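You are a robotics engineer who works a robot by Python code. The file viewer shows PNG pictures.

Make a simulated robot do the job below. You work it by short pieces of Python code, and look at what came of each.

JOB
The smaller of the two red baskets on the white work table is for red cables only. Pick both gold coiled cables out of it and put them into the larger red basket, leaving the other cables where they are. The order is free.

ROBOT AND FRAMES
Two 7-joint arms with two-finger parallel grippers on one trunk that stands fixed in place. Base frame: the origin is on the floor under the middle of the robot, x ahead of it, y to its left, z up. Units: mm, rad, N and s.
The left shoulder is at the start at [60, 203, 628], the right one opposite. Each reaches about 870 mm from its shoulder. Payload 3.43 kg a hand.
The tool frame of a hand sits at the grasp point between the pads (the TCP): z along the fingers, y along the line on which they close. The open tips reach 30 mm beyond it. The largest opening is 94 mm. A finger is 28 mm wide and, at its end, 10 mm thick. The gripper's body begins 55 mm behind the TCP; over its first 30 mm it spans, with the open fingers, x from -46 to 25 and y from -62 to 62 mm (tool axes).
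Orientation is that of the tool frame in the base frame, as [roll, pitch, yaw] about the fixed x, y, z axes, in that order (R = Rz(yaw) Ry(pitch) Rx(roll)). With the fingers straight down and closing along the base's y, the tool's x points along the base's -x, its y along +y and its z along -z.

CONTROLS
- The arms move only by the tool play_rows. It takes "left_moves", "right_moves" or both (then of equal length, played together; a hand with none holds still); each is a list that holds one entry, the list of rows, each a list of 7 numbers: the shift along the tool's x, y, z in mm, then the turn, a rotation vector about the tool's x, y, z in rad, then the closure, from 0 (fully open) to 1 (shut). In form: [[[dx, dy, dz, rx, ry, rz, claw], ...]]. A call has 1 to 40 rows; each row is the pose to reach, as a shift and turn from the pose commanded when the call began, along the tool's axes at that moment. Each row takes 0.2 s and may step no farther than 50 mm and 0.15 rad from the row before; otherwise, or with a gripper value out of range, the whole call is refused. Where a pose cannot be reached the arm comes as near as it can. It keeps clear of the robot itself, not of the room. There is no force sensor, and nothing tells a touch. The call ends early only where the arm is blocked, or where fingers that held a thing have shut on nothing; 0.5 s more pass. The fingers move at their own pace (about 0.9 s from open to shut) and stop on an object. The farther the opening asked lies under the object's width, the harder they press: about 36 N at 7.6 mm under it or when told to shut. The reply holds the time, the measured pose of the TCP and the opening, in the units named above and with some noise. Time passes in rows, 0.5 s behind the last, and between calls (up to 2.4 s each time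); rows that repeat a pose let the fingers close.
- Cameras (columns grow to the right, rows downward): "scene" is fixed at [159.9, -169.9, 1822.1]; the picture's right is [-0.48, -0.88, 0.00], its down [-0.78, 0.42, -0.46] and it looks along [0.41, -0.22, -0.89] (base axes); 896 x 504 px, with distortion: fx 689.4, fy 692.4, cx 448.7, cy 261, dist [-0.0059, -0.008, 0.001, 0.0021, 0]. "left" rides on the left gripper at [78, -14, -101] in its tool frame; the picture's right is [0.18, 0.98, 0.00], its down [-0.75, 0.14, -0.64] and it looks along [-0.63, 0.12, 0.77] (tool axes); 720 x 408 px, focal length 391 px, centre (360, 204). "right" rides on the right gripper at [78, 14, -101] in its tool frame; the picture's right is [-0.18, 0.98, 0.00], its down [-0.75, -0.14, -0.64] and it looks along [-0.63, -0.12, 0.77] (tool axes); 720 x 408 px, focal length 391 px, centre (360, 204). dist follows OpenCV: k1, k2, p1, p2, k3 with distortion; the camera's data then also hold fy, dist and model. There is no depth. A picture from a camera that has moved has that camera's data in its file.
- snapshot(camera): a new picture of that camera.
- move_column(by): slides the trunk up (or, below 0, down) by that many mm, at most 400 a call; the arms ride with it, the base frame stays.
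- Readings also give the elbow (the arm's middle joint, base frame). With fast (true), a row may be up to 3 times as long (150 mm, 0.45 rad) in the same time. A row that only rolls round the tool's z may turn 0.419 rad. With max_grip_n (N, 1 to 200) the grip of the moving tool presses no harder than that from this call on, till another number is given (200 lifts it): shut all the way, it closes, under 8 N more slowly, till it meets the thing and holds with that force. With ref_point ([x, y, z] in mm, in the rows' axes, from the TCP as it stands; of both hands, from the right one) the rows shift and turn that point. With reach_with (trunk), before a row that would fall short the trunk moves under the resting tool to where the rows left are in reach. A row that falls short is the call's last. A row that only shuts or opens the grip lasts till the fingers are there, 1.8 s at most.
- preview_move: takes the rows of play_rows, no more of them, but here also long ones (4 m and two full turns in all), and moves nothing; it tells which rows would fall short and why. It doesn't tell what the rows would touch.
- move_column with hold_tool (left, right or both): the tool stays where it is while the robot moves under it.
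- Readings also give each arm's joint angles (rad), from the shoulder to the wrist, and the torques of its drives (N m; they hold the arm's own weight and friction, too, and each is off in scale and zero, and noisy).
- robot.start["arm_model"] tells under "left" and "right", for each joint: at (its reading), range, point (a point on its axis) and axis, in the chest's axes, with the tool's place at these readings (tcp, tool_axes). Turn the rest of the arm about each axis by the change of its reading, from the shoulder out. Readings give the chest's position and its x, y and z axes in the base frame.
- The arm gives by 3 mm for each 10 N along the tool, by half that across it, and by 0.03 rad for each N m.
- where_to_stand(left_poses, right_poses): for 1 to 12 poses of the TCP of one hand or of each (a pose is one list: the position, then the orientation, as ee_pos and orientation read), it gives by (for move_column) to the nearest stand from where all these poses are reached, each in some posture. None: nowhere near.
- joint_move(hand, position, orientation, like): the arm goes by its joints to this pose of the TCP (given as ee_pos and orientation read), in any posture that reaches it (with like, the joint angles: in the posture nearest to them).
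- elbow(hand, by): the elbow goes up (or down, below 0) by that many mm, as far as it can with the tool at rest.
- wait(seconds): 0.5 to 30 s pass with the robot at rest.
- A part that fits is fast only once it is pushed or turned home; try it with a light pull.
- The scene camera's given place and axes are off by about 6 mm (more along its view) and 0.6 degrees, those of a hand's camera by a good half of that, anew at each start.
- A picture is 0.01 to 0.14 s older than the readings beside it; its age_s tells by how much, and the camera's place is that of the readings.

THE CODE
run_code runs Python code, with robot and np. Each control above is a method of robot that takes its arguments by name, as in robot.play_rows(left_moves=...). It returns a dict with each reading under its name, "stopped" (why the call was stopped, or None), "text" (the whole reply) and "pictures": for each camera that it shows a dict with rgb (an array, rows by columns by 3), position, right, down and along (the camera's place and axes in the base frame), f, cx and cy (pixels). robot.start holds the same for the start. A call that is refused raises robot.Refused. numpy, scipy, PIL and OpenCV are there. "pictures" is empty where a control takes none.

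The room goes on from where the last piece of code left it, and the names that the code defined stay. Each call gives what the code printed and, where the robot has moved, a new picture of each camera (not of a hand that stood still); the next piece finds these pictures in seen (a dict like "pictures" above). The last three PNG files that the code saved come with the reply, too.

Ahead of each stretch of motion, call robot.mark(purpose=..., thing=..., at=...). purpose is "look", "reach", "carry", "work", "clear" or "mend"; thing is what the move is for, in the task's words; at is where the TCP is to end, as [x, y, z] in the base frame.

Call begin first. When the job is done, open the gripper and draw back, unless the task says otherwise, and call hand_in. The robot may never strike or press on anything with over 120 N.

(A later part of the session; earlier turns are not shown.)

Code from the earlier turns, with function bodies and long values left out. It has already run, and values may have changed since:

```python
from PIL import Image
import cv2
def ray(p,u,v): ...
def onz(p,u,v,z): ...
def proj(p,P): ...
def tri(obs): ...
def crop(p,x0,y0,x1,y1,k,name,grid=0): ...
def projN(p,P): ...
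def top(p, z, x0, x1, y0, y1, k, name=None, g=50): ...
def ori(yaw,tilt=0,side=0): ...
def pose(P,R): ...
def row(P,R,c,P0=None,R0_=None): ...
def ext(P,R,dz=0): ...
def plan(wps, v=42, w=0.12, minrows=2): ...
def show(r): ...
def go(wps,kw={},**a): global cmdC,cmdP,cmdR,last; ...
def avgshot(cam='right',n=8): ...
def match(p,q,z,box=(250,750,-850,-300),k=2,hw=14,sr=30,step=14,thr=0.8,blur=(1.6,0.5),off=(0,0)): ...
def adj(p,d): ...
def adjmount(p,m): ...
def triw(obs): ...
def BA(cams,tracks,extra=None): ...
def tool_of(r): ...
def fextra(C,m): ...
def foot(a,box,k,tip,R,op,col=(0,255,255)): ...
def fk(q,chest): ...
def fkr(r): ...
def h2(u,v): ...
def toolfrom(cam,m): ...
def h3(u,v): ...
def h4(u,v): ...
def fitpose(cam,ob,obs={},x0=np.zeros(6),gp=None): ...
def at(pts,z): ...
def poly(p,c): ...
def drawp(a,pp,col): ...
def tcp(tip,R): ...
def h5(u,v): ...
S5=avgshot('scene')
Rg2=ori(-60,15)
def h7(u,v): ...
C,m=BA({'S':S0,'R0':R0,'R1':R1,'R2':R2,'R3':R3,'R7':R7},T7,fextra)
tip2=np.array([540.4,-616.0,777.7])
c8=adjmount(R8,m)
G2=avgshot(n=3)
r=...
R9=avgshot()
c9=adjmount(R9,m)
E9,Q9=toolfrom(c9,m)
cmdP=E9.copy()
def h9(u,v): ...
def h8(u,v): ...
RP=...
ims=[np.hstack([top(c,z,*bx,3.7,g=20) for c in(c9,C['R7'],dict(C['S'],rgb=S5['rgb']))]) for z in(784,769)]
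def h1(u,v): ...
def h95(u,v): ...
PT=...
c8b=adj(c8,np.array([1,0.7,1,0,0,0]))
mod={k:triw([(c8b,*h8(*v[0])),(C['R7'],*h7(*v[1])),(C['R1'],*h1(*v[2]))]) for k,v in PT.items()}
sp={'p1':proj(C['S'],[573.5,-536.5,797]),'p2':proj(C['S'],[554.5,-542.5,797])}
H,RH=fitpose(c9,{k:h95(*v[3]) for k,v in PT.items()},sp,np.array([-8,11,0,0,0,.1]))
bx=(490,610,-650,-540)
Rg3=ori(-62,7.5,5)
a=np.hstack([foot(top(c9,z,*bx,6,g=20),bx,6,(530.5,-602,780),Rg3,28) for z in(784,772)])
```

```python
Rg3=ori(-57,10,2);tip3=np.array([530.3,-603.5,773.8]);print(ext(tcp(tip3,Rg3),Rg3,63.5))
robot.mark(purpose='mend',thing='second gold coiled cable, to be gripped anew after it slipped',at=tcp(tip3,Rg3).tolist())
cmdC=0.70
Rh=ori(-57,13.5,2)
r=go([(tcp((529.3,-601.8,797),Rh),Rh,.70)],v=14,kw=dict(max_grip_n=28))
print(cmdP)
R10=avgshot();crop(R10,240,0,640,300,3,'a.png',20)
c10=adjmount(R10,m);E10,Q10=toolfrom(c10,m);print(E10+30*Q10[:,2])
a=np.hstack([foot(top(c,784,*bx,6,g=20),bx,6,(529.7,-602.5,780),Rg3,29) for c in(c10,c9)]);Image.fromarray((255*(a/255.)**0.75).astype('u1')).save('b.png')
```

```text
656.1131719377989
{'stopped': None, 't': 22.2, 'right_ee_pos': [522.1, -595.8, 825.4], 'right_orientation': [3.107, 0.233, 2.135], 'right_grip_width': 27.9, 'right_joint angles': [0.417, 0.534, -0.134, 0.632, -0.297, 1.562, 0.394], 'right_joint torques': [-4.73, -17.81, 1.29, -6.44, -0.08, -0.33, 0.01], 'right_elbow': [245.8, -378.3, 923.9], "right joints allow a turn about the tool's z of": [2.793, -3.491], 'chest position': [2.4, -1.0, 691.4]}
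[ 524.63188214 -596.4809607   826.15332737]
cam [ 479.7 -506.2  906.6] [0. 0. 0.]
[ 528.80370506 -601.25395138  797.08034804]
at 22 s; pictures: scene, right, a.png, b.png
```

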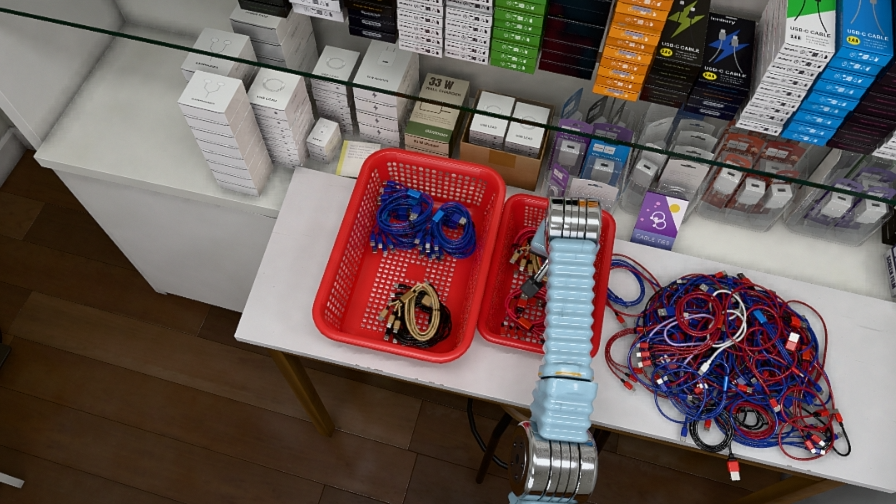

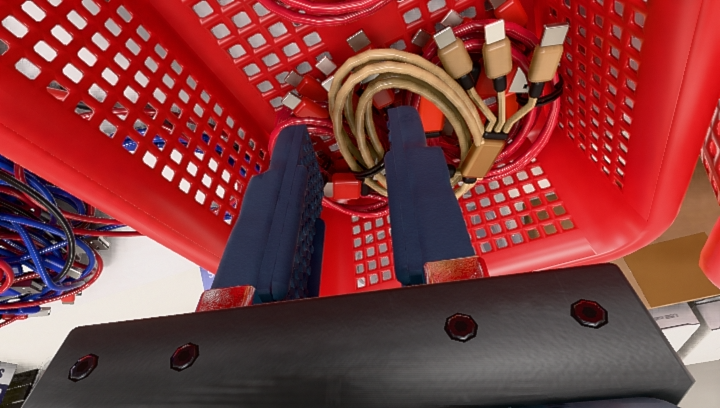

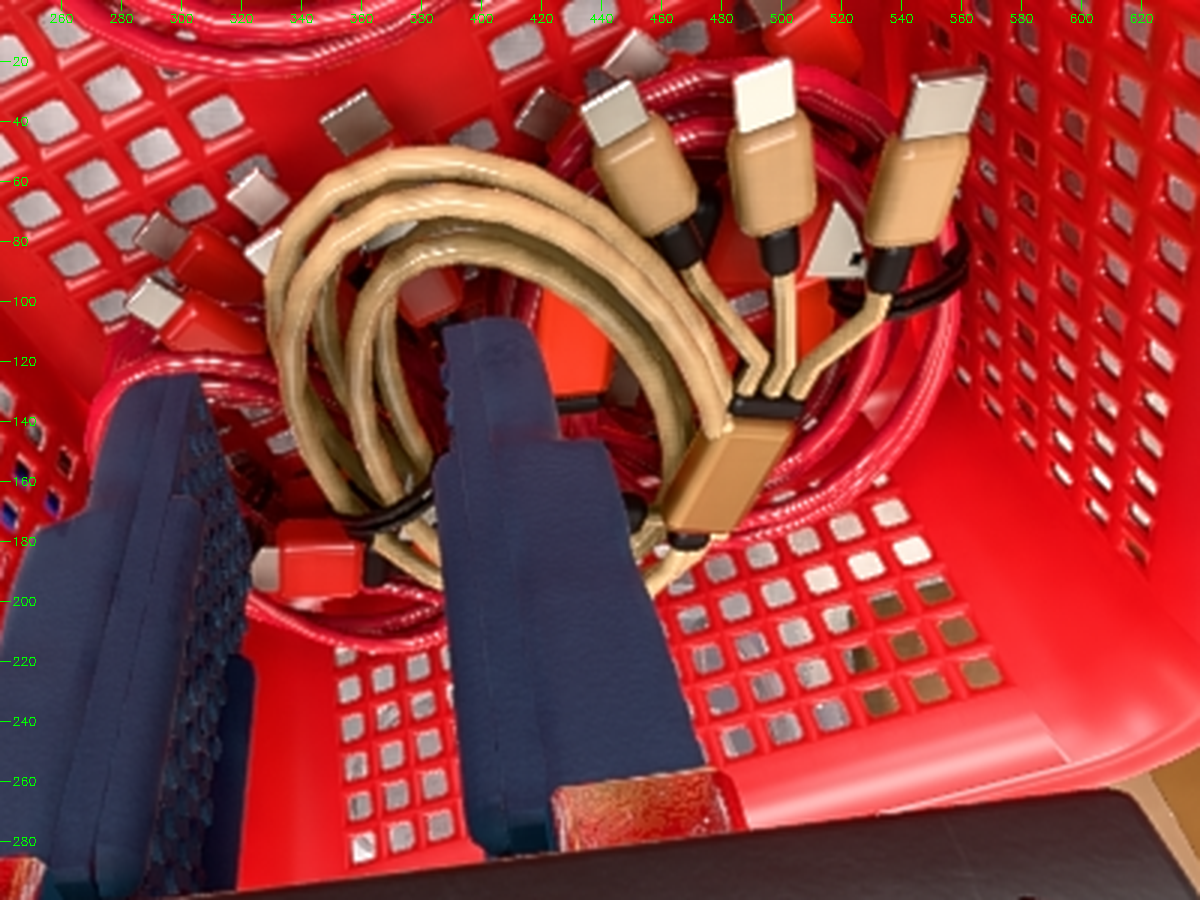

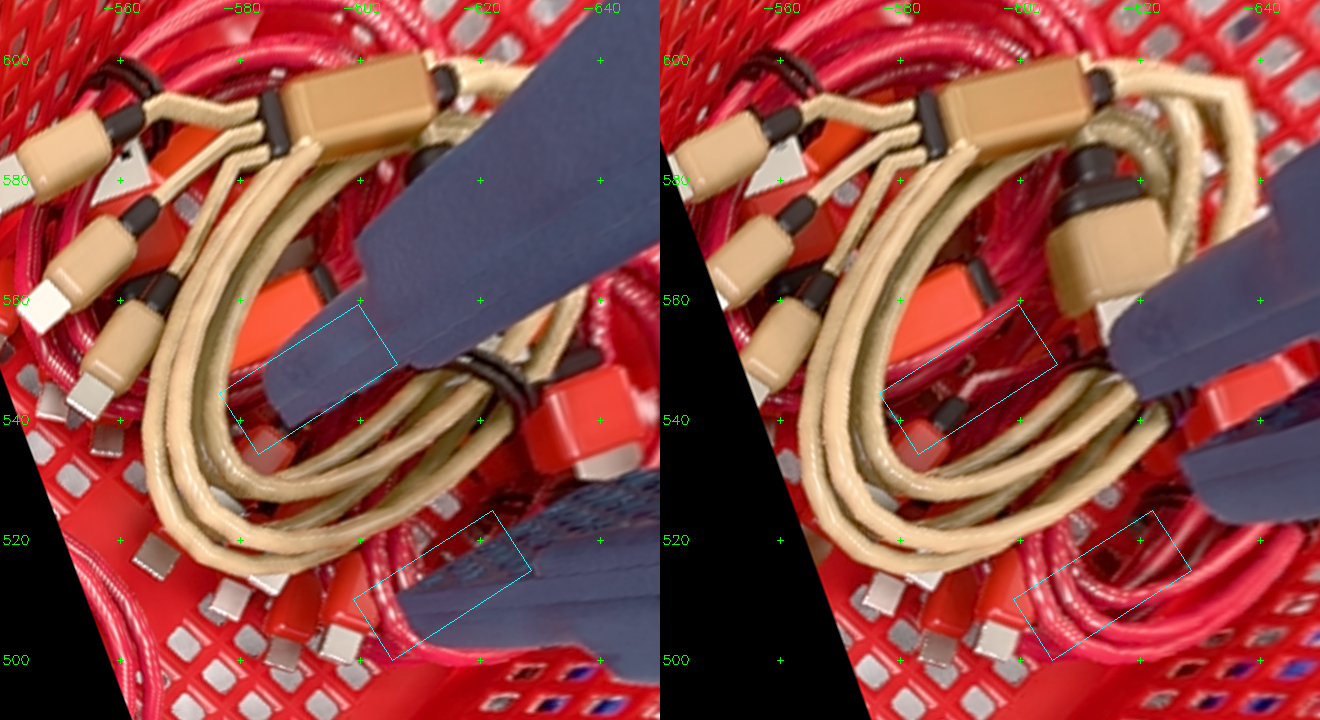

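```python
cmdP=E10.copy();tip3=np.array([531.8,-605.6,773.5]);Rg3=ori(-57,10.3,2);Rm_=ori(-57,12.5,2)
r=go([(tcp((531,-604.6,788),Rm_),Rm_,.70),(tcp(tip3,Rg3),Rg3,.70)],v=10)
print(cmdP,fkr(r)[0])
R11=avgshot();crop(R11,240,0,640,300,3,'a.png',20)
c11=adjmount(R11,m);E11,Q11=toolfrom(c11,m);print(E11+30*Q11[:,2])
print({k:proj(c11,tri(o)[0]).round(1) for k,o in RP.items()})
```

```text
{'stopped': None, 't': 23.2, 'right_ee_pos': [525.9, -599.4, 810.3], 'right_orientation': [3.099, 0.18, 2.142], 'right_grip_width': 27.8, 'right_joint angles': [0.461, 0.606, -0.12, 0.536, -0.257, 1.625, 0.361], 'right_joint torques': [-2.38, -11.43, 0.87, -3.76, -0.14, -0.55, 0.01], 'right_elbow': [260.1, -389.0, 898.5], "right joints allow a turn about the tool's z of": [2.793, -3.491], 'chest position': [2.3, 0.5, 691.3]}
[ 528.01459475 -601.66235497  802.99857045] [ 525.09774214 -599.18463499  810.16371465]
cam [ 483.  -514.7  895.9] [0. 0. 0.]
[ 530.65293409 -603.62557522  780.73750952]
{'a': array([288.6, 119.8]), 'b': array([291.8,  96.2]), 'c': array([326.5,  83.2]), 'd': array([332.8, 104. ]), 'e': array([361. ,  57.7]), 'f': array([370.7,  90.1]), 'g': array([424.6,  56.9]), 'splL': array([436.2, 157.8])}
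at 23 s; pictures: scene, right, a.png
```

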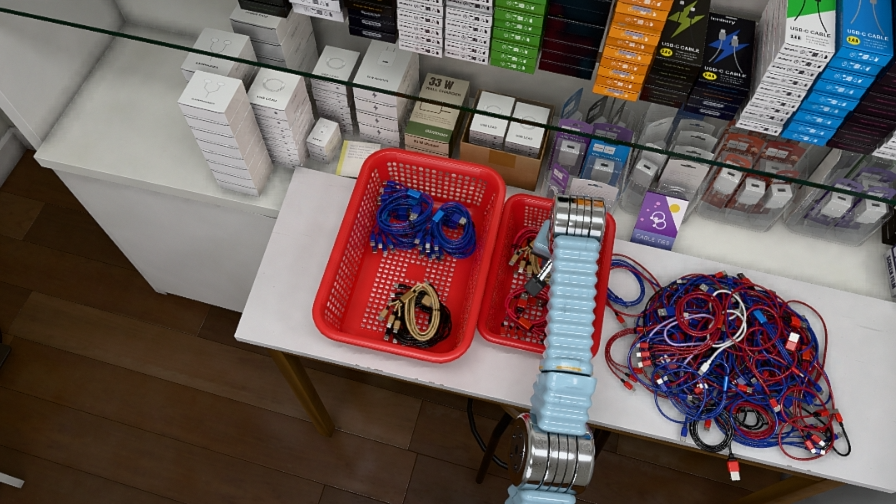

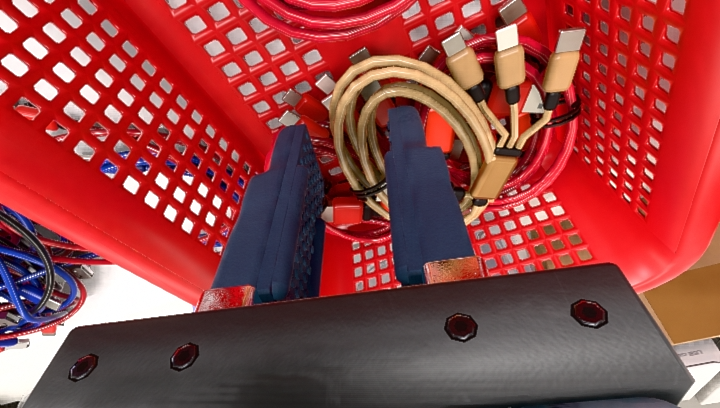

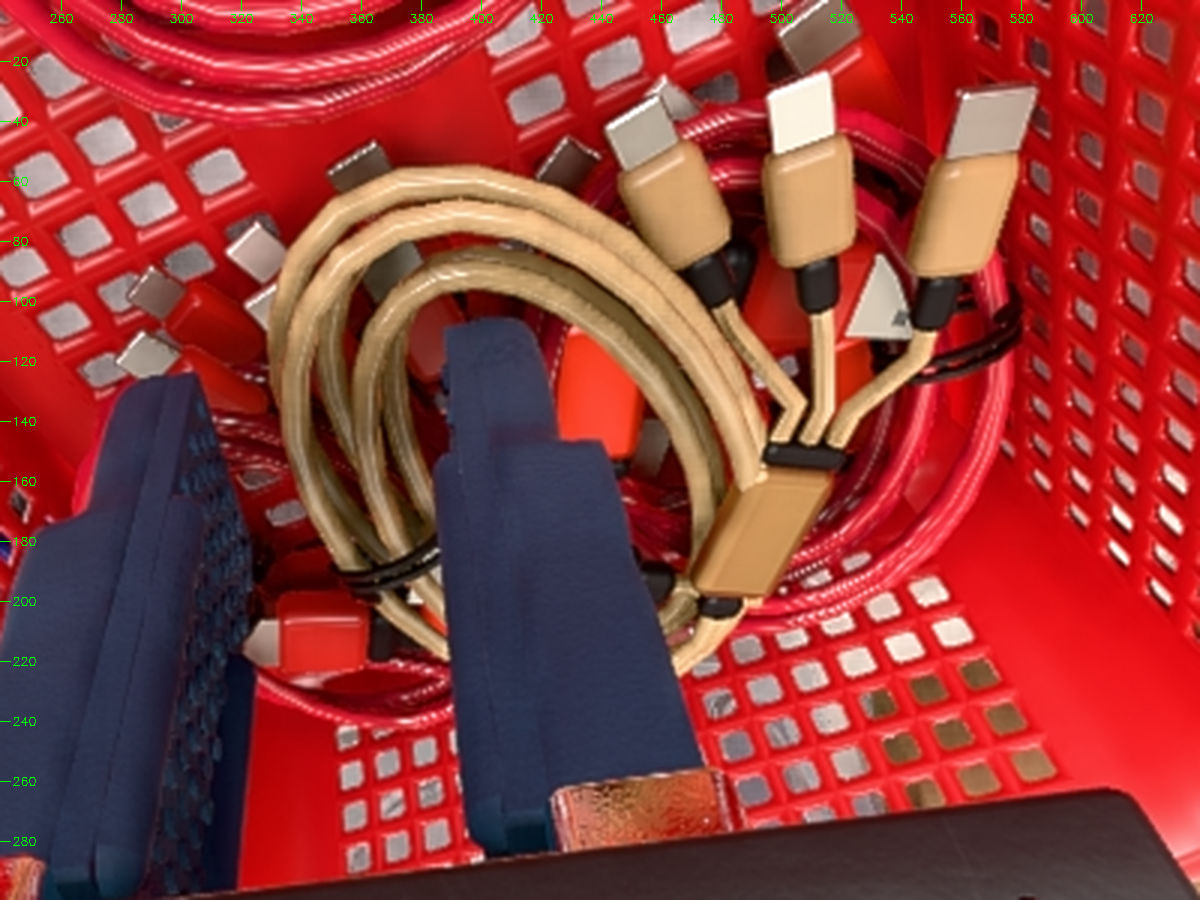

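```python
def h3_(u,v): return (240+u/3-.5,v/3-.5)
G={'p1':((942,105),(991,122)),'p2':((763,96),(802,113)),'p3':((615,114),(642,132)),'b1':((888,270),(936,303)),'b2':((780,252),(819,285)),'b3':((680,245),(711,281)),'sA':((765,406),(805,456)),'sB':((688,540),(720,607)),'tie':((350,525),(350,580)),'ringcorner':((328,174),(331,199)),
'red a':((154,302),(148,354)),'red b':((161,235),(155,293)),'red c':((258,198),(257,252)),'red usb':((320,570),(323,642)),'red usbL':((855,260),(901,320)),'hole1':((216,116),(217,171)),'hole2':((152,148),(148,205)),'hole3':((517,45),(536,97)),'hole4':((112,87),(106,141)),'wall1':((912,550),(953,630)),'wall2':((738,741),(0,0)),'wall3':((980,673),(1035,766))}
for k,(a,b) in G.items():
    if b[0]==0: continue
    z={'red a':771,'red b':758,'red c':758,'red usb':772,'red usbL':770,'wall1':775,'wall3':797}.get(k,749 if 'hole' in k else 783)
    P=onz(c10,*h3_(*a),z);print(k,P.round(1),(np.array(h3_(*b))-proj(c11,P)).round(1))
bx=(490,610,-660,-550)
t11=E11+30*Q11[:,2]
a=np.vstack([np.hstack([foot(top(c,z,*bx,4.6,g=20),bx,4.6,t11,Q11,30) for c in(c11,c10,c9)]) for z in(784,775)]);Image.fromarray((255*(a/255.)**0.7).astype('u1')).save('b.png')
crop(dict(R11,rgb=(255*(R11['rgb']/255.)**0.6).astype('u1')),250,70,480,260,6,'a.png',20)
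```

```text
p1 [ 579.8 -541.2  783. ] [ -2.1 -10.9]
p2 [ 559.3 -547.6  783. ] [ -0.8 -10.3]
p3 [ 544.6 -555.3  783. ] [ -0.5 -10.2]
b1 [ 590.2 -561.3  783. ] [ 0.5 -9.7]
b2 [ 574.7 -563.9  783. ] [ 0.  -9.1]
b3 [ 561.9 -567.4  783. ] [-0.1 -7.8]
sA [ 589.9 -586.1  783. ] [ 2. -7.]
sB [ 596.6 -614.7  783. ] [ 2.1 -4. ]
tie [ 542.1 -628.4  783. ] [-0.4 -7.6]
ringcorner [ 516.9 -573.3  783. ] [ 0.1 -9. ]
red a [ 504.7 -606.3  771. ] [ 2.2 -3.4]
red b [ 504.8 -604.4  758. ] [ 1.6 -0.2]
red c [ 516. -594.  758.] [ 0.9 -0.9]
red usb [ 546.9 -652.2  772. ] [ 1.6 -2.4]
red usbL [ 595.8 -567.5  770. ] [ 2.5 -0.8]
hole1 [ 508.4 -589.3  749. ] [2.3 0.8]
hole2 [ 501.3 -597.   749. ] [2.1 0.9]
hole3 [ 543.6 -565.4  749. ] [1.5 0.5]
hole4 [ 493.9 -590.1  749. ] [2.3 1.2]
wall1 [ 645.8 -611.5  775. ] [1.3 0.4]
wall3 [ 655.5 -616.2  797. ] [2.7 1.5]
at 23 s; pictures: b.png, a.png
```

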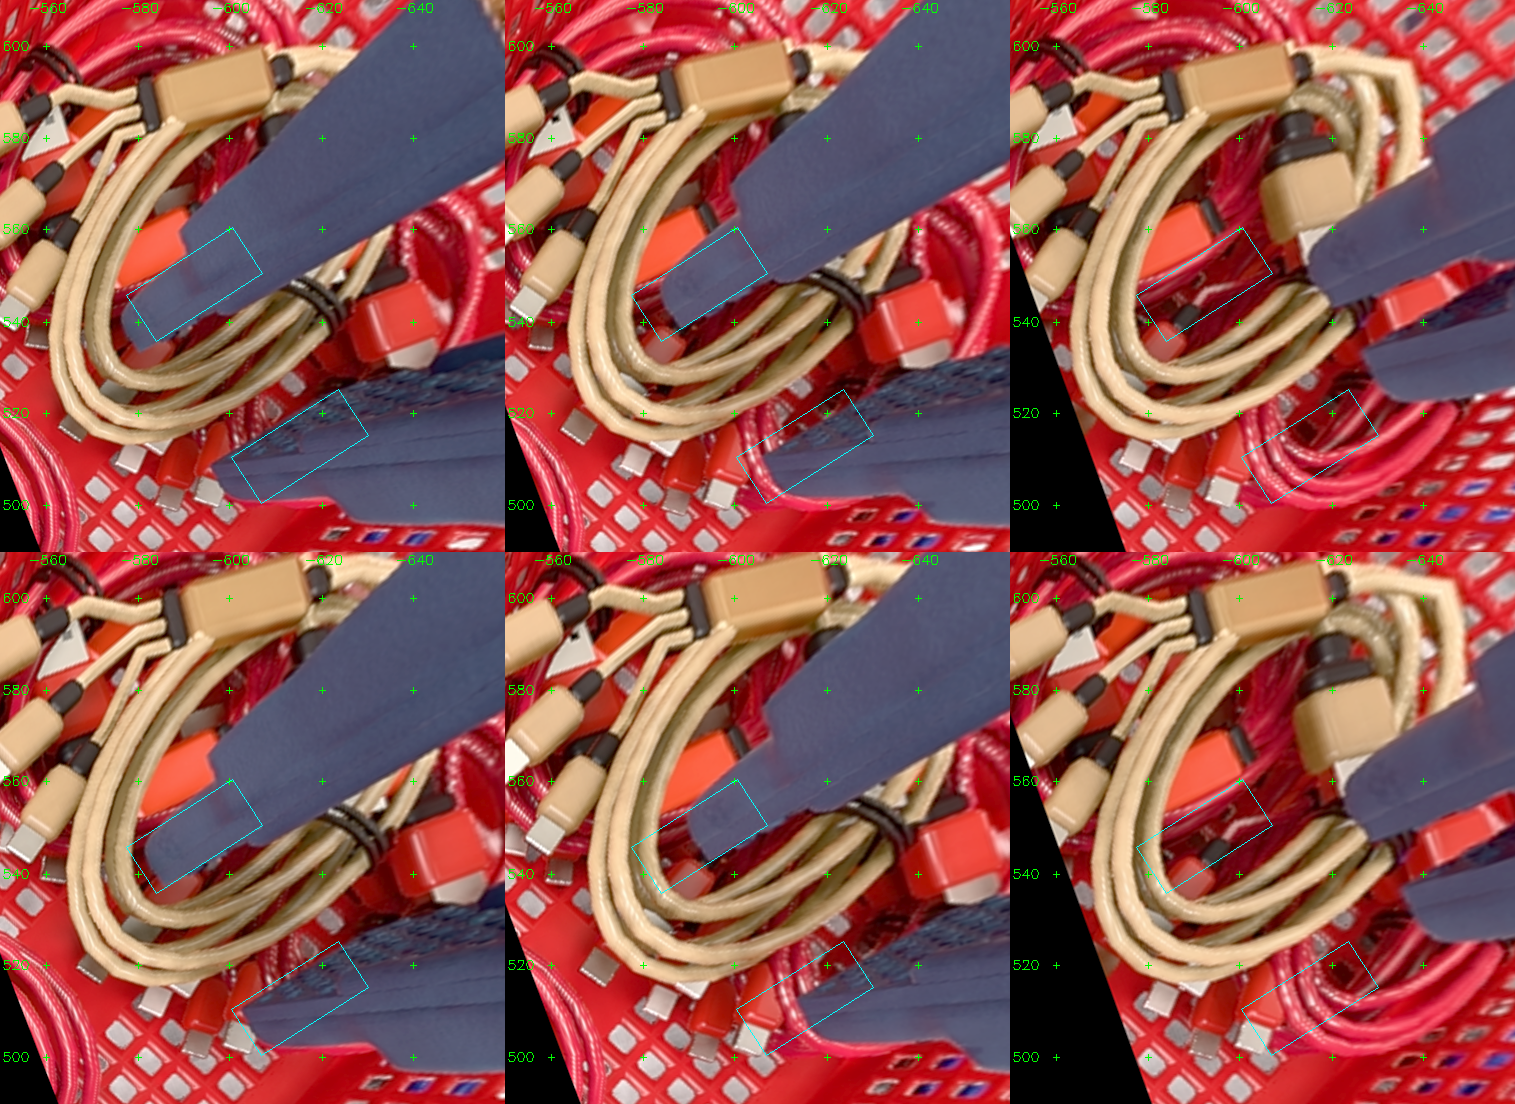

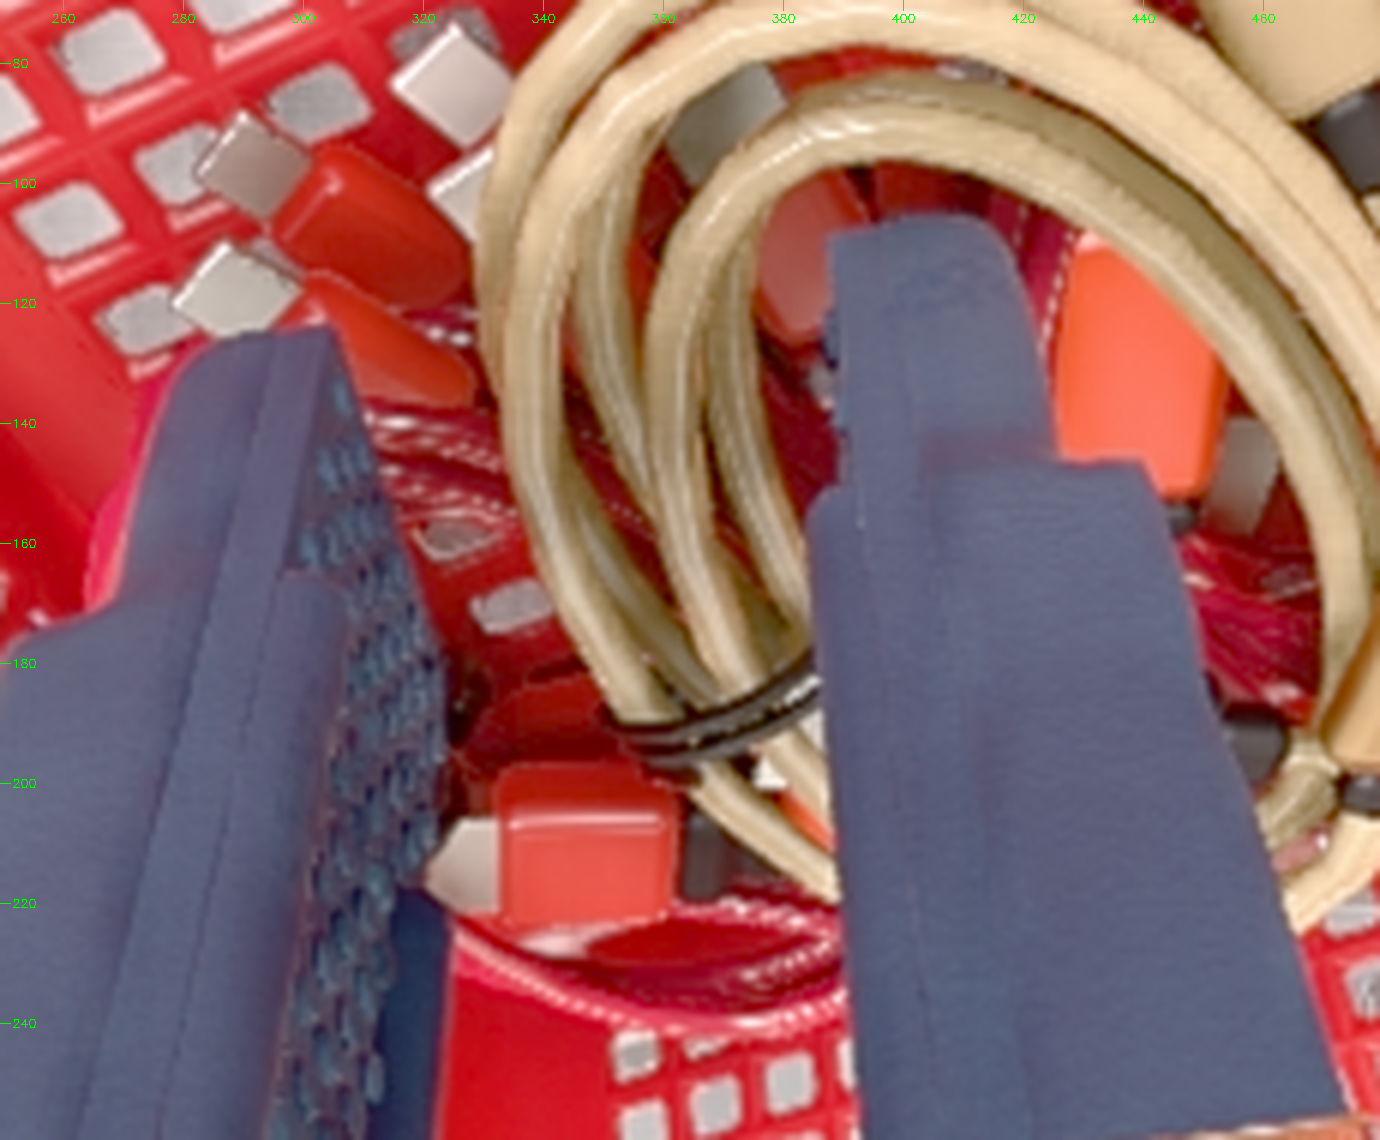

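```python
Rg4=ori(-65,7,0.5);tip4=np.array([521,-586.8,774.3])
robot.mark(purpose='mend',thing='second gold coiled cable, for a deeper grip clear of the red cables',at=tcp(tip4,Rg4).tolist())
Ra=ori(-57.5,11.5,2);Rb=ori(-65,8.5,1)
r=go([(tcp((530.3,-603.3,782.5),Ra),Ra,.70),(tcp((521.3,-587.2,781.5),Rb),Rb,.70),(tcp(tip4,Rg4),Rg4,.70)],v=6)
print(cmdP,fkr(r)[0])
R12=avgshot();crop(R12,240,0,640,300,3,'a.png',20)
c12=adjmount(R12,m);E12,Q12=toolfrom(c12,m);t12=E12+30*Q12[:,2];print(t12)
print({k:proj(c12,tri(o)[0]).round(1) for k,o in RP.items()})
bx=(480,600,-640,-530)
a=np.hstack([foot(top(c12,z,*bx,6,g=20),bx,6,t12,Q12,30) for z in(784,772)]);Image.fromarray((255*(a/255.)**0.7).astype('u1')).save('b.png')
```

```text
{'stopped': None, 't': 25.5, 'right_ee_pos': [518.8, -581.4, 803.2], 'right_orientation': [3.13, 0.119, 2.004], 'right_grip_width': 27.8, 'right_joint angles': [0.417, 0.588, -0.155, 0.593, -0.269, 1.665, 0.525], 'right_joint torques': [-4.25, -16.82, 1.21, -5.63, 0.1, -0.37, -0.02], 'right_elbow': [260.5, -384.3, 909.1], "right joints allow a turn about the tool's z of": [2.618, -3.665], 'chest position': [2.8, -0.0, 691.0]}
[ 519.21937444 -583.59628106  804.07525076] [ 518.56579663 -582.66325494  805.23936302]
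cam [ 493.4 -497.6  894.9] [0. 0. 0.]
[ 521.60272465 -587.45486291  774.18669347]
{'a': array([304.5, 171.3]), 'b': array([307.6, 148.3]), 'c': array([337.6, 134.1]), 'd': array([343.5, 153.6]), 'e': array([367.4, 107.9]), 'f': array([377. , 138.3]), 'g': array([428.4, 100.6]), 'splL': array([449.9, 194. ])}
at 26 s; pictures: scene, right, a.png, b.png
```

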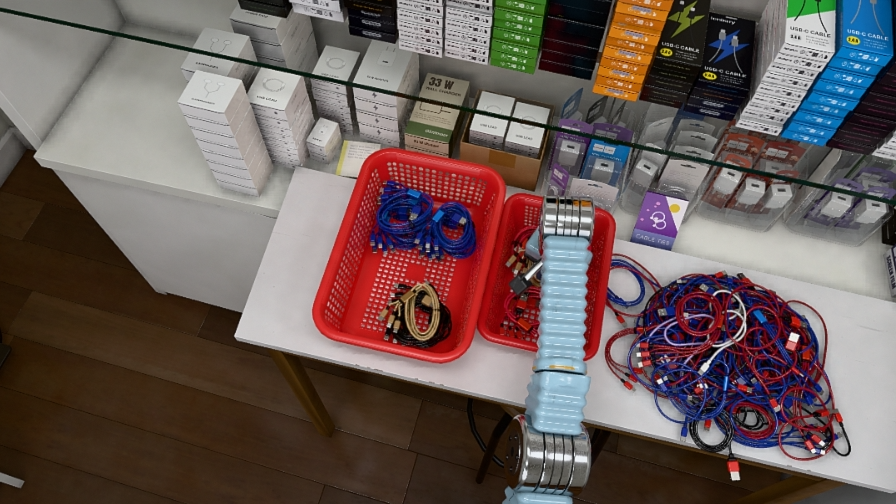

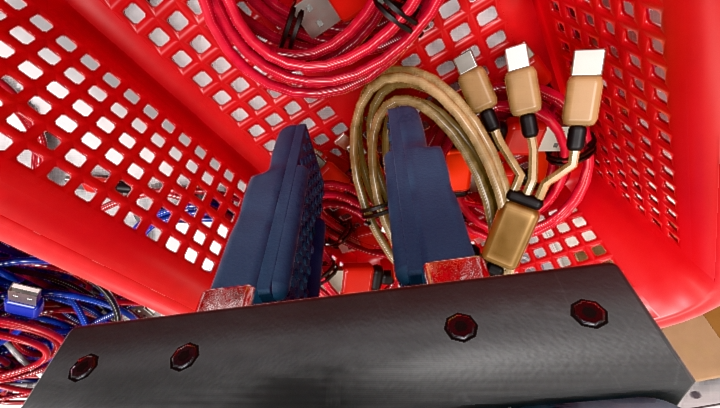

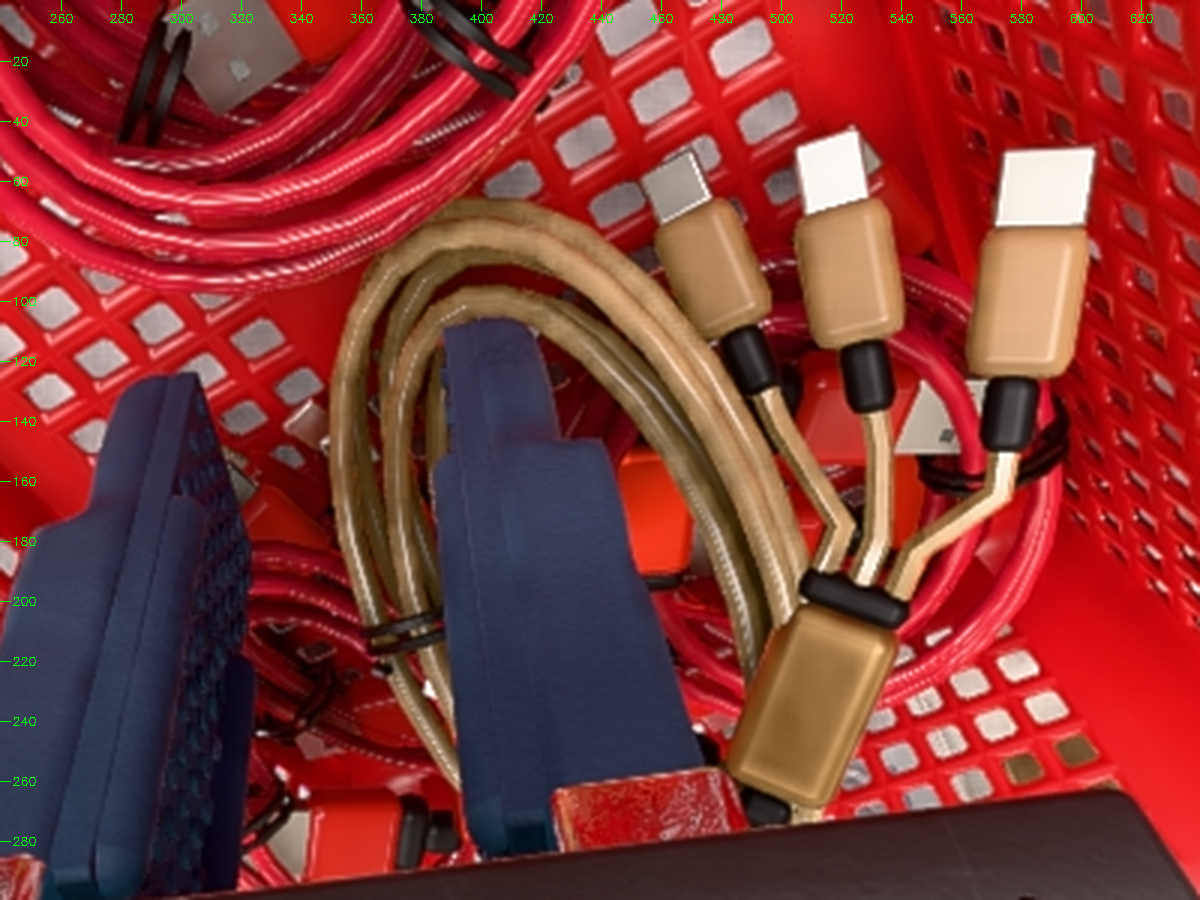

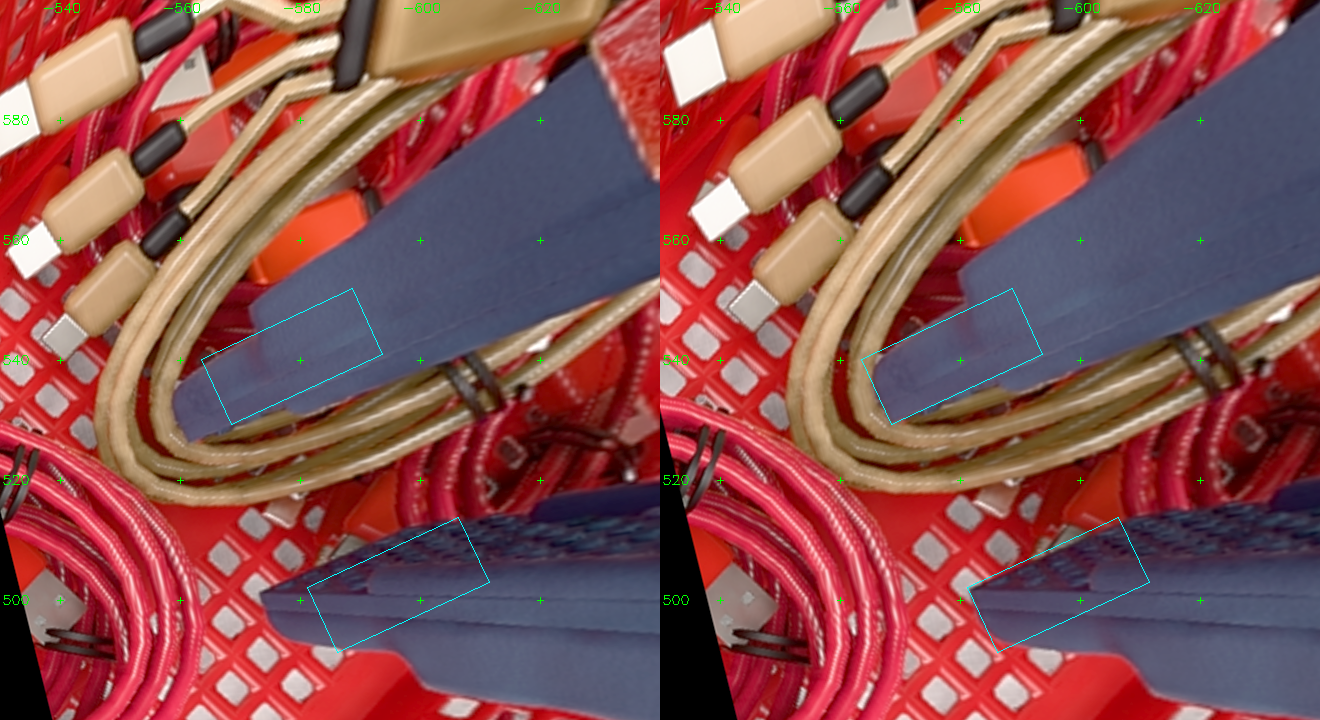

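```python
Z={'p1':784,'p2':782.3,'p3':778.5,'b1':784,'b2':782,'b3':779,'sA':784,'sB':784,'tie':785}
mod={k:onz(c10,*h3_(*G[k][0]),z) for k,z in Z.items()}
mod['grip']=np.array([529.,-602,782])
# strands as seen in R10
for nm,z,pts in [('outTop',786,[(440,200),(340,240),(297,330),(300,420),(340,495)]),('inTop',786,[(460,250),(385,280),(357,350),(365,440),(390,490)]),('inBot',779.5,[(385,330),(388,390),(410,455)]),('outBot',779.5,[(430,160),(325,190),(280,270)])]:
    for i,p in enumerate(pts): mod[nm+str(i)]=onz(c10,*h3_(*p),z)
ob12={'p1':(1046,188),'p2':(833,171),'p3':(676,185),'b1':(1008,415),'b2':(868,376),'b3':(750,358),'sA':(855,597),'sB':(767,806),'tie':(370,640)}
H,RH=fitpose(c12,{k:h3_(*v) for k,v in ob12.items()},{},np.array([-5,15,0,-.2,-.3,0]))
print('normal',RH[:,2],Q12.T@RH[:,2])
for k in H: print(k,H[k].round(1),(Q12.T@(H[k]-E12)).round(1))
a=np.array(Image.open('a.png'))
for k in H:
    q=(proj(c12,H[k])-[239.5,-.5])*3;cv2.circle(a,tuple(q.astype(int)),3,(0,255,0) if 'Top' in k else (0,255,255),-1)
Image.fromarray(a).save('c.png')
S12=avgshot('scene');crop(S12,490,215,590,335,8,'b.png',10)
```

```text
[ -2.06  13.39 -12.23  -0.24  -0.58  -0.11] [0.2 0.2 1.5 3.1 1.6 0.5 0.7 0.5 0.5 0.2 1.7 0.8 0.8 0.5 0.2 1.1 0.5 0.3]
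normal [-0.53031211  0.25696567  0.80792185] [ 0.35452696 -0.3612915  -0.86242628]
p1 [ 577.8 -530.7  787.2] [26.  75.1 14.7]
p2 [ 561.5 -537.3  776.5] [28.2 57.4 25. ]
p3 [ 551.2 -546.8  768.1] [25.  43.9 33.7]
b1 [ 583.  -550.3  796.9] [ 5.1 71.7  7.5]
b2 [ 572.  -553.8  788.2] [ 7.6 60.  15.7]
b3 [ 563.5 -559.1  780.7] [ 7.3 50.1 23.3]
sA [ 578.5 -574.1  801.5] [-15.1  57.6   5.1]
sB [ 579.2 -601.7  810.7] [-41.4  46.7  -1.1]
tie [ 531.3 -611.8  783.7] [-27.1  -1.4  23.7]
grip [ 526.9 -588.6  769.8] [-2.7  4.3 34.8]
outTop0 [ 530.6 -556.9  767. ] [24.6 20.9 34.5]
outTop1 [ 521.6 -565.2  763.8] [21.3  9.3 38. ]
outTop2 [ 519.  -578.9  766.4] [ 9.8  1.2 36.6]
outTop3 [ 521.3 -592.9  772.4] [-4.5 -2.5 32.3]
outTop4 [ 528.2 -604.9  780.8] [-19.3  -1.3  25.7]
inTop0 [ 534.  -562.2  771. ] [17.9 21.8 31.3]
inTop1 [ 527.1 -568.8  768.5] [15.2 12.8 34. ]
inTop2 [ 526.  -579.6  771.2] [ 5.6  7.3 32.4]
inTop3 [ 529.5 -593.8  778.1] [-9.5  4.5 27.3]
inTop4 [ 534.3 -602.   783.8] [-19.6   5.5  22.8]
inBot0 [ 533.3 -581.8  768.7] [ 0.8 12.9 35.6]
inBot1 [ 535.6 -591.3  773.2] [-9.2 11.  32.3]
inBot2 [ 540.7 -601.9  779.9] [-21.7  11.3  27. ]
outBot0 [ 533.4 -557.8  761.1] [23.4 23.1 40.6]
outBot1 [ 523.6 -565.1  757. ] [21.4 11.  44.9]
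outBot2 [ 520.4 -577.1  758.7] [11.7  3.  44.2]
cam [ 159.9 -169.9 1822.1] [0. 0. 0.]
at 26 s; pictures: c.png, b.png
```

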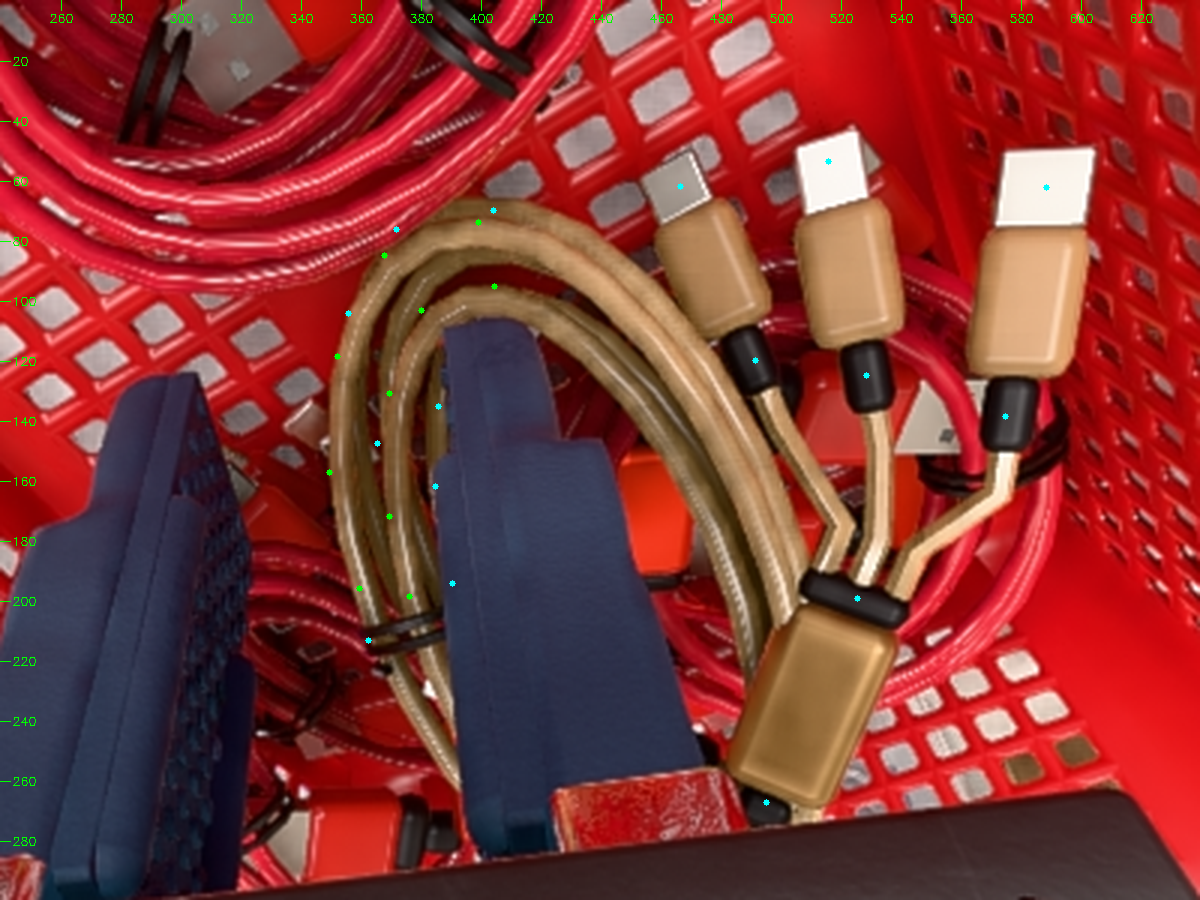

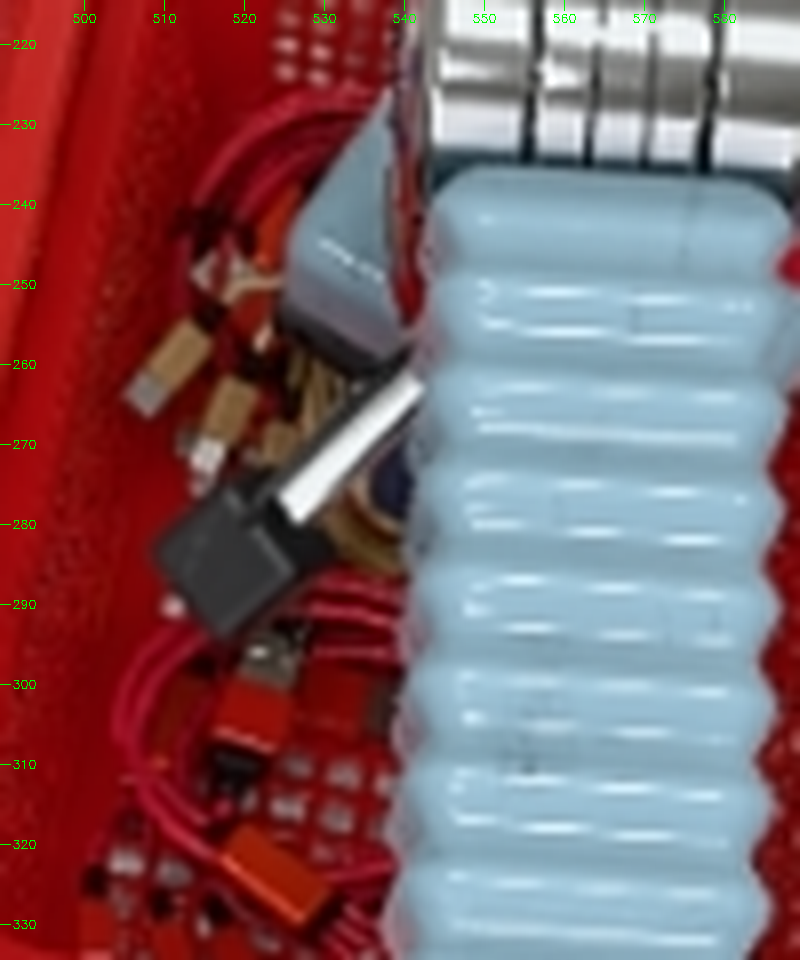

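```python
Rg5=ori(-73,9,0.5);tip5=np.array([528.2,-590.6,775.0])
robot.mark(purpose='mend',thing='second gold coiled cable, to get the finger into its ring',at=tcp(tip5,Rg5).tolist())
r=go([(tcp(tip5,Rg5),Rg5,.70)],v=4,w=0.06)
print(cmdP,fkr(r)[0])
R13=avgshot();crop(R13,240,0,640,300,3,'a.png',20)
c13=adjmount(R13,m);E13,Q13=toolfrom(c13,m);t13=E13+30*Q13[:,2];print(t13)
a=np.hstack([foot(top(c13,z,*bx,6,g=20),bx,6,t13,Q13,30) for z in(784,772)]);Image.fromarray((255*(a/255.)**0.7).astype('u1')).save('b.png')
```

```text
{'stopped': None, 't': 26.6, 'right_ee_pos': [524.6, -586.3, 804.9], 'right_orientation': [3.133, 0.154, 1.864], 'right_grip_width': 28.2, 'right_joint angles': [0.394, 0.621, -0.188, 0.545, -0.286, 1.669, 0.661], 'right_joint torques': [-4.97, -17.72, 0.48, -6.25, -0.16, -0.23, 0.02], 'right_elbow': [267.0, -379.3, 902.9], "right joints allow a turn about the tool's z of": [2.443, -3.665], 'chest position': [2.8, -0.0, 691.1]}
[ 526.58061515 -586.18762872  804.62952197] [ 525.51465999 -585.31329637  805.4005562 ]
cam [ 512.6 -494.1  893.4] [0. 0. 0.]
[ 528.89550668 -591.2101632   776.16057686]
at 27 s; pictures: scene, right, a.png, b.png
```

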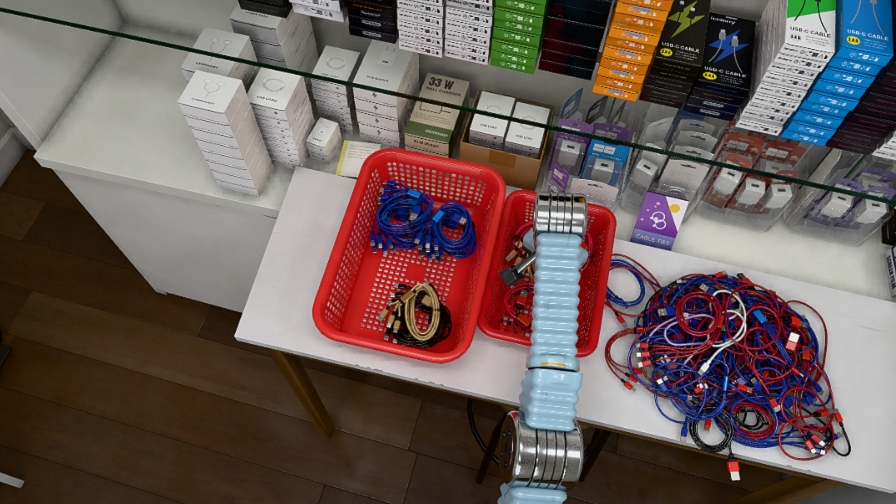

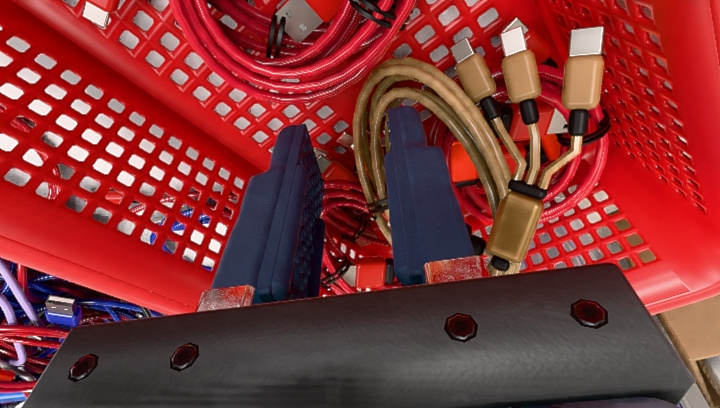

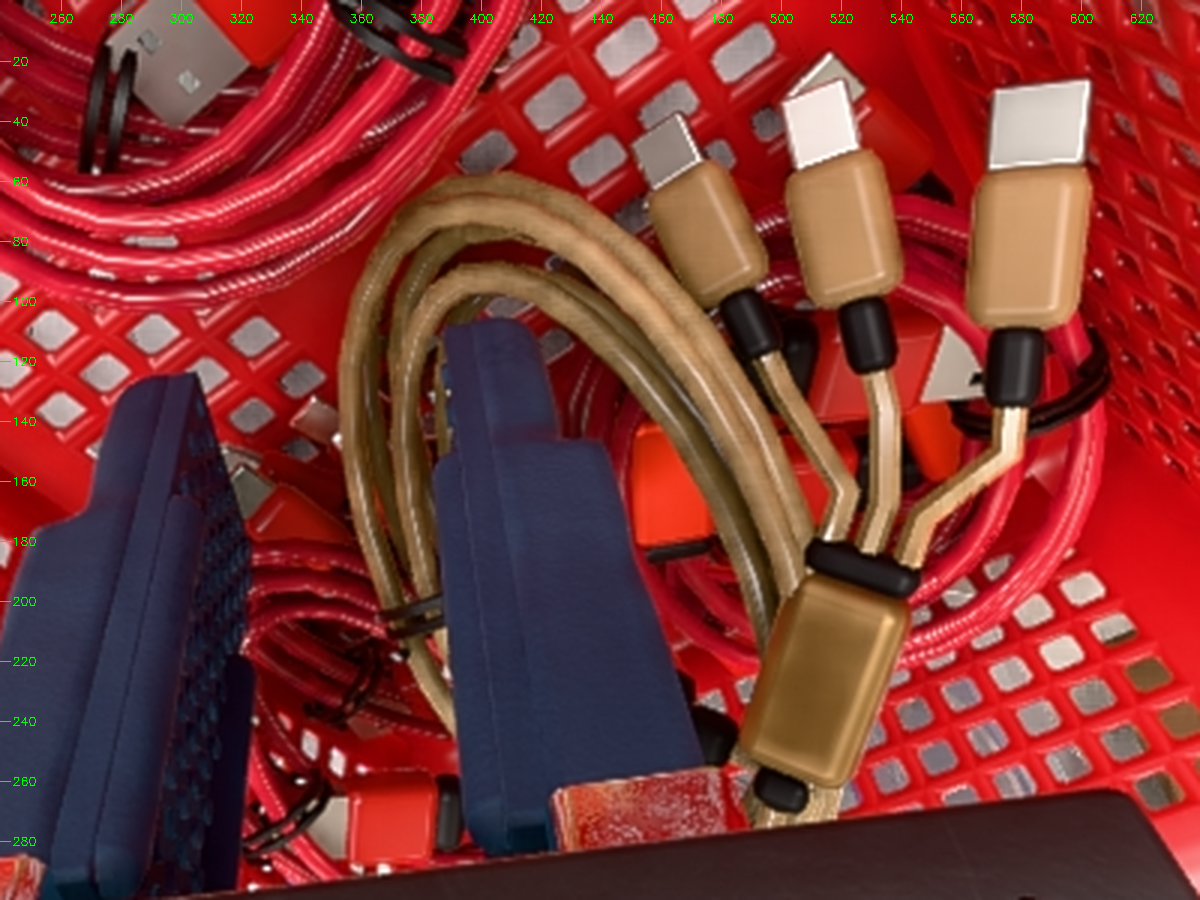

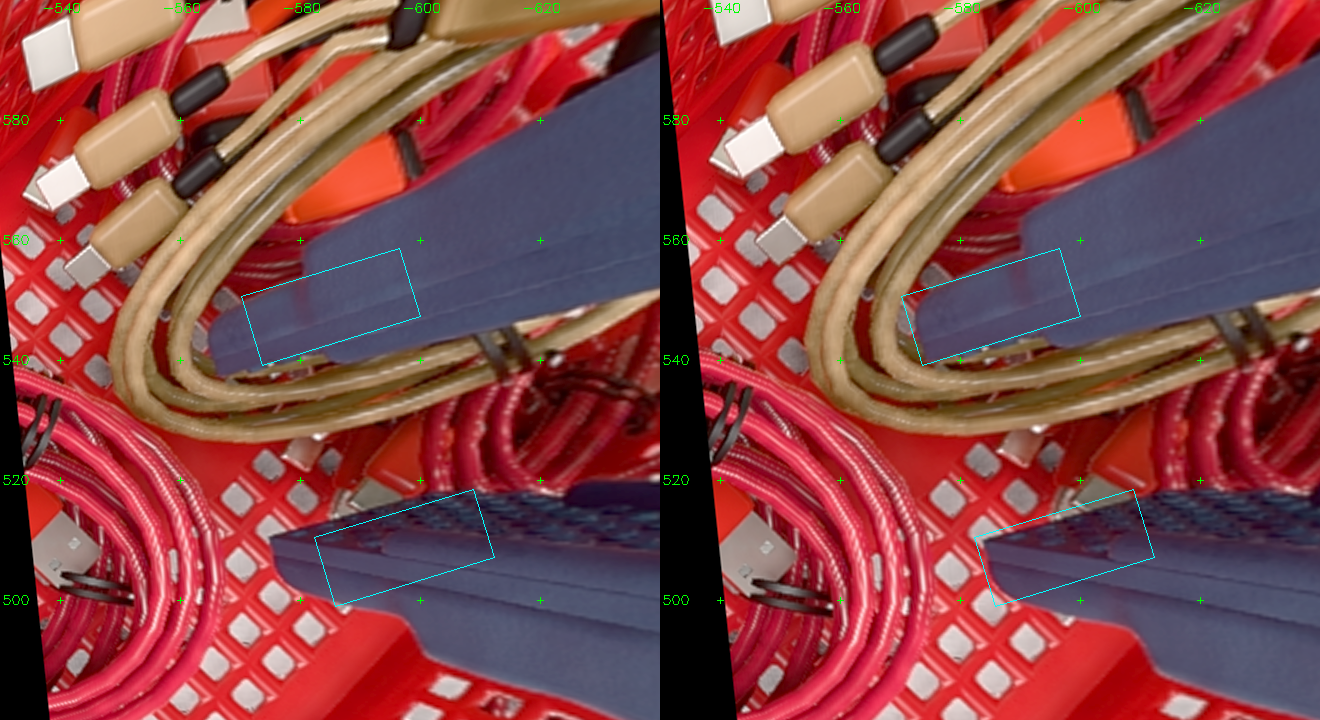

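```python
Rh=ori(-68,12.5,1)
robot.mark(purpose='mend',thing='second gold coiled cable, to lift the fingertip off it',at=tcp((529,-591.5,799),Rh).tolist())
r=go([(tcp((528.3,-590.7,786),ori(-73,10.8,.5)),ori(-73,10.8,.5),.70),(tcp((529,-591.5,799),Rh),Rh,.70)],v=7,w=0.06)
print(cmdP,fkr(r)[0])
R14=avgshot();crop(R14,240,0,640,300,3,'a.png',20)
c14=adjmount(R14,m);E14,Q14=toolfrom(c14,m);t14=E14+30*Q14[:,2];print(t14)
bx=(490,620,-650,-530)
a=np.hstack([foot(top(c14,z,*bx,6,g=20),bx,6,t14,Q14,30) for z in(784,772)]);Image.fromarray((255*(a/255.)**0.7).astype('u1')).save('b.png')
```

```text
{'stopped': None, 't': 28.0, 'right_ee_pos': [524.9, -586.1, 828.2], 'right_orientation': [3.121, 0.218, 1.946], 'right_grip_width': 28.2, 'right_joint angles': [0.368, 0.569, -0.187, 0.579, -0.314, 1.625, 0.59], 'right_joint torques': [-4.19, -17.97, 1.07, -6.18, -0.07, -0.33, 0.02], 'right_elbow': [257.4, -376.0, 913.6], "right joints allow a turn about the tool's z of": [2.443, -3.665], 'chest position': [1.5, -0.7, 690.4]}
[ 526.09366817 -585.67110498  828.28441938] [ 523.52775492 -586.08606335  828.02993789]
cam [ 500.3 -490.8  910.3] [0. 0. 0.]
[ 528.66479964 -592.30639107  799.2463596 ]
at 28 s; pictures: scene, right, a.png, b.png
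```

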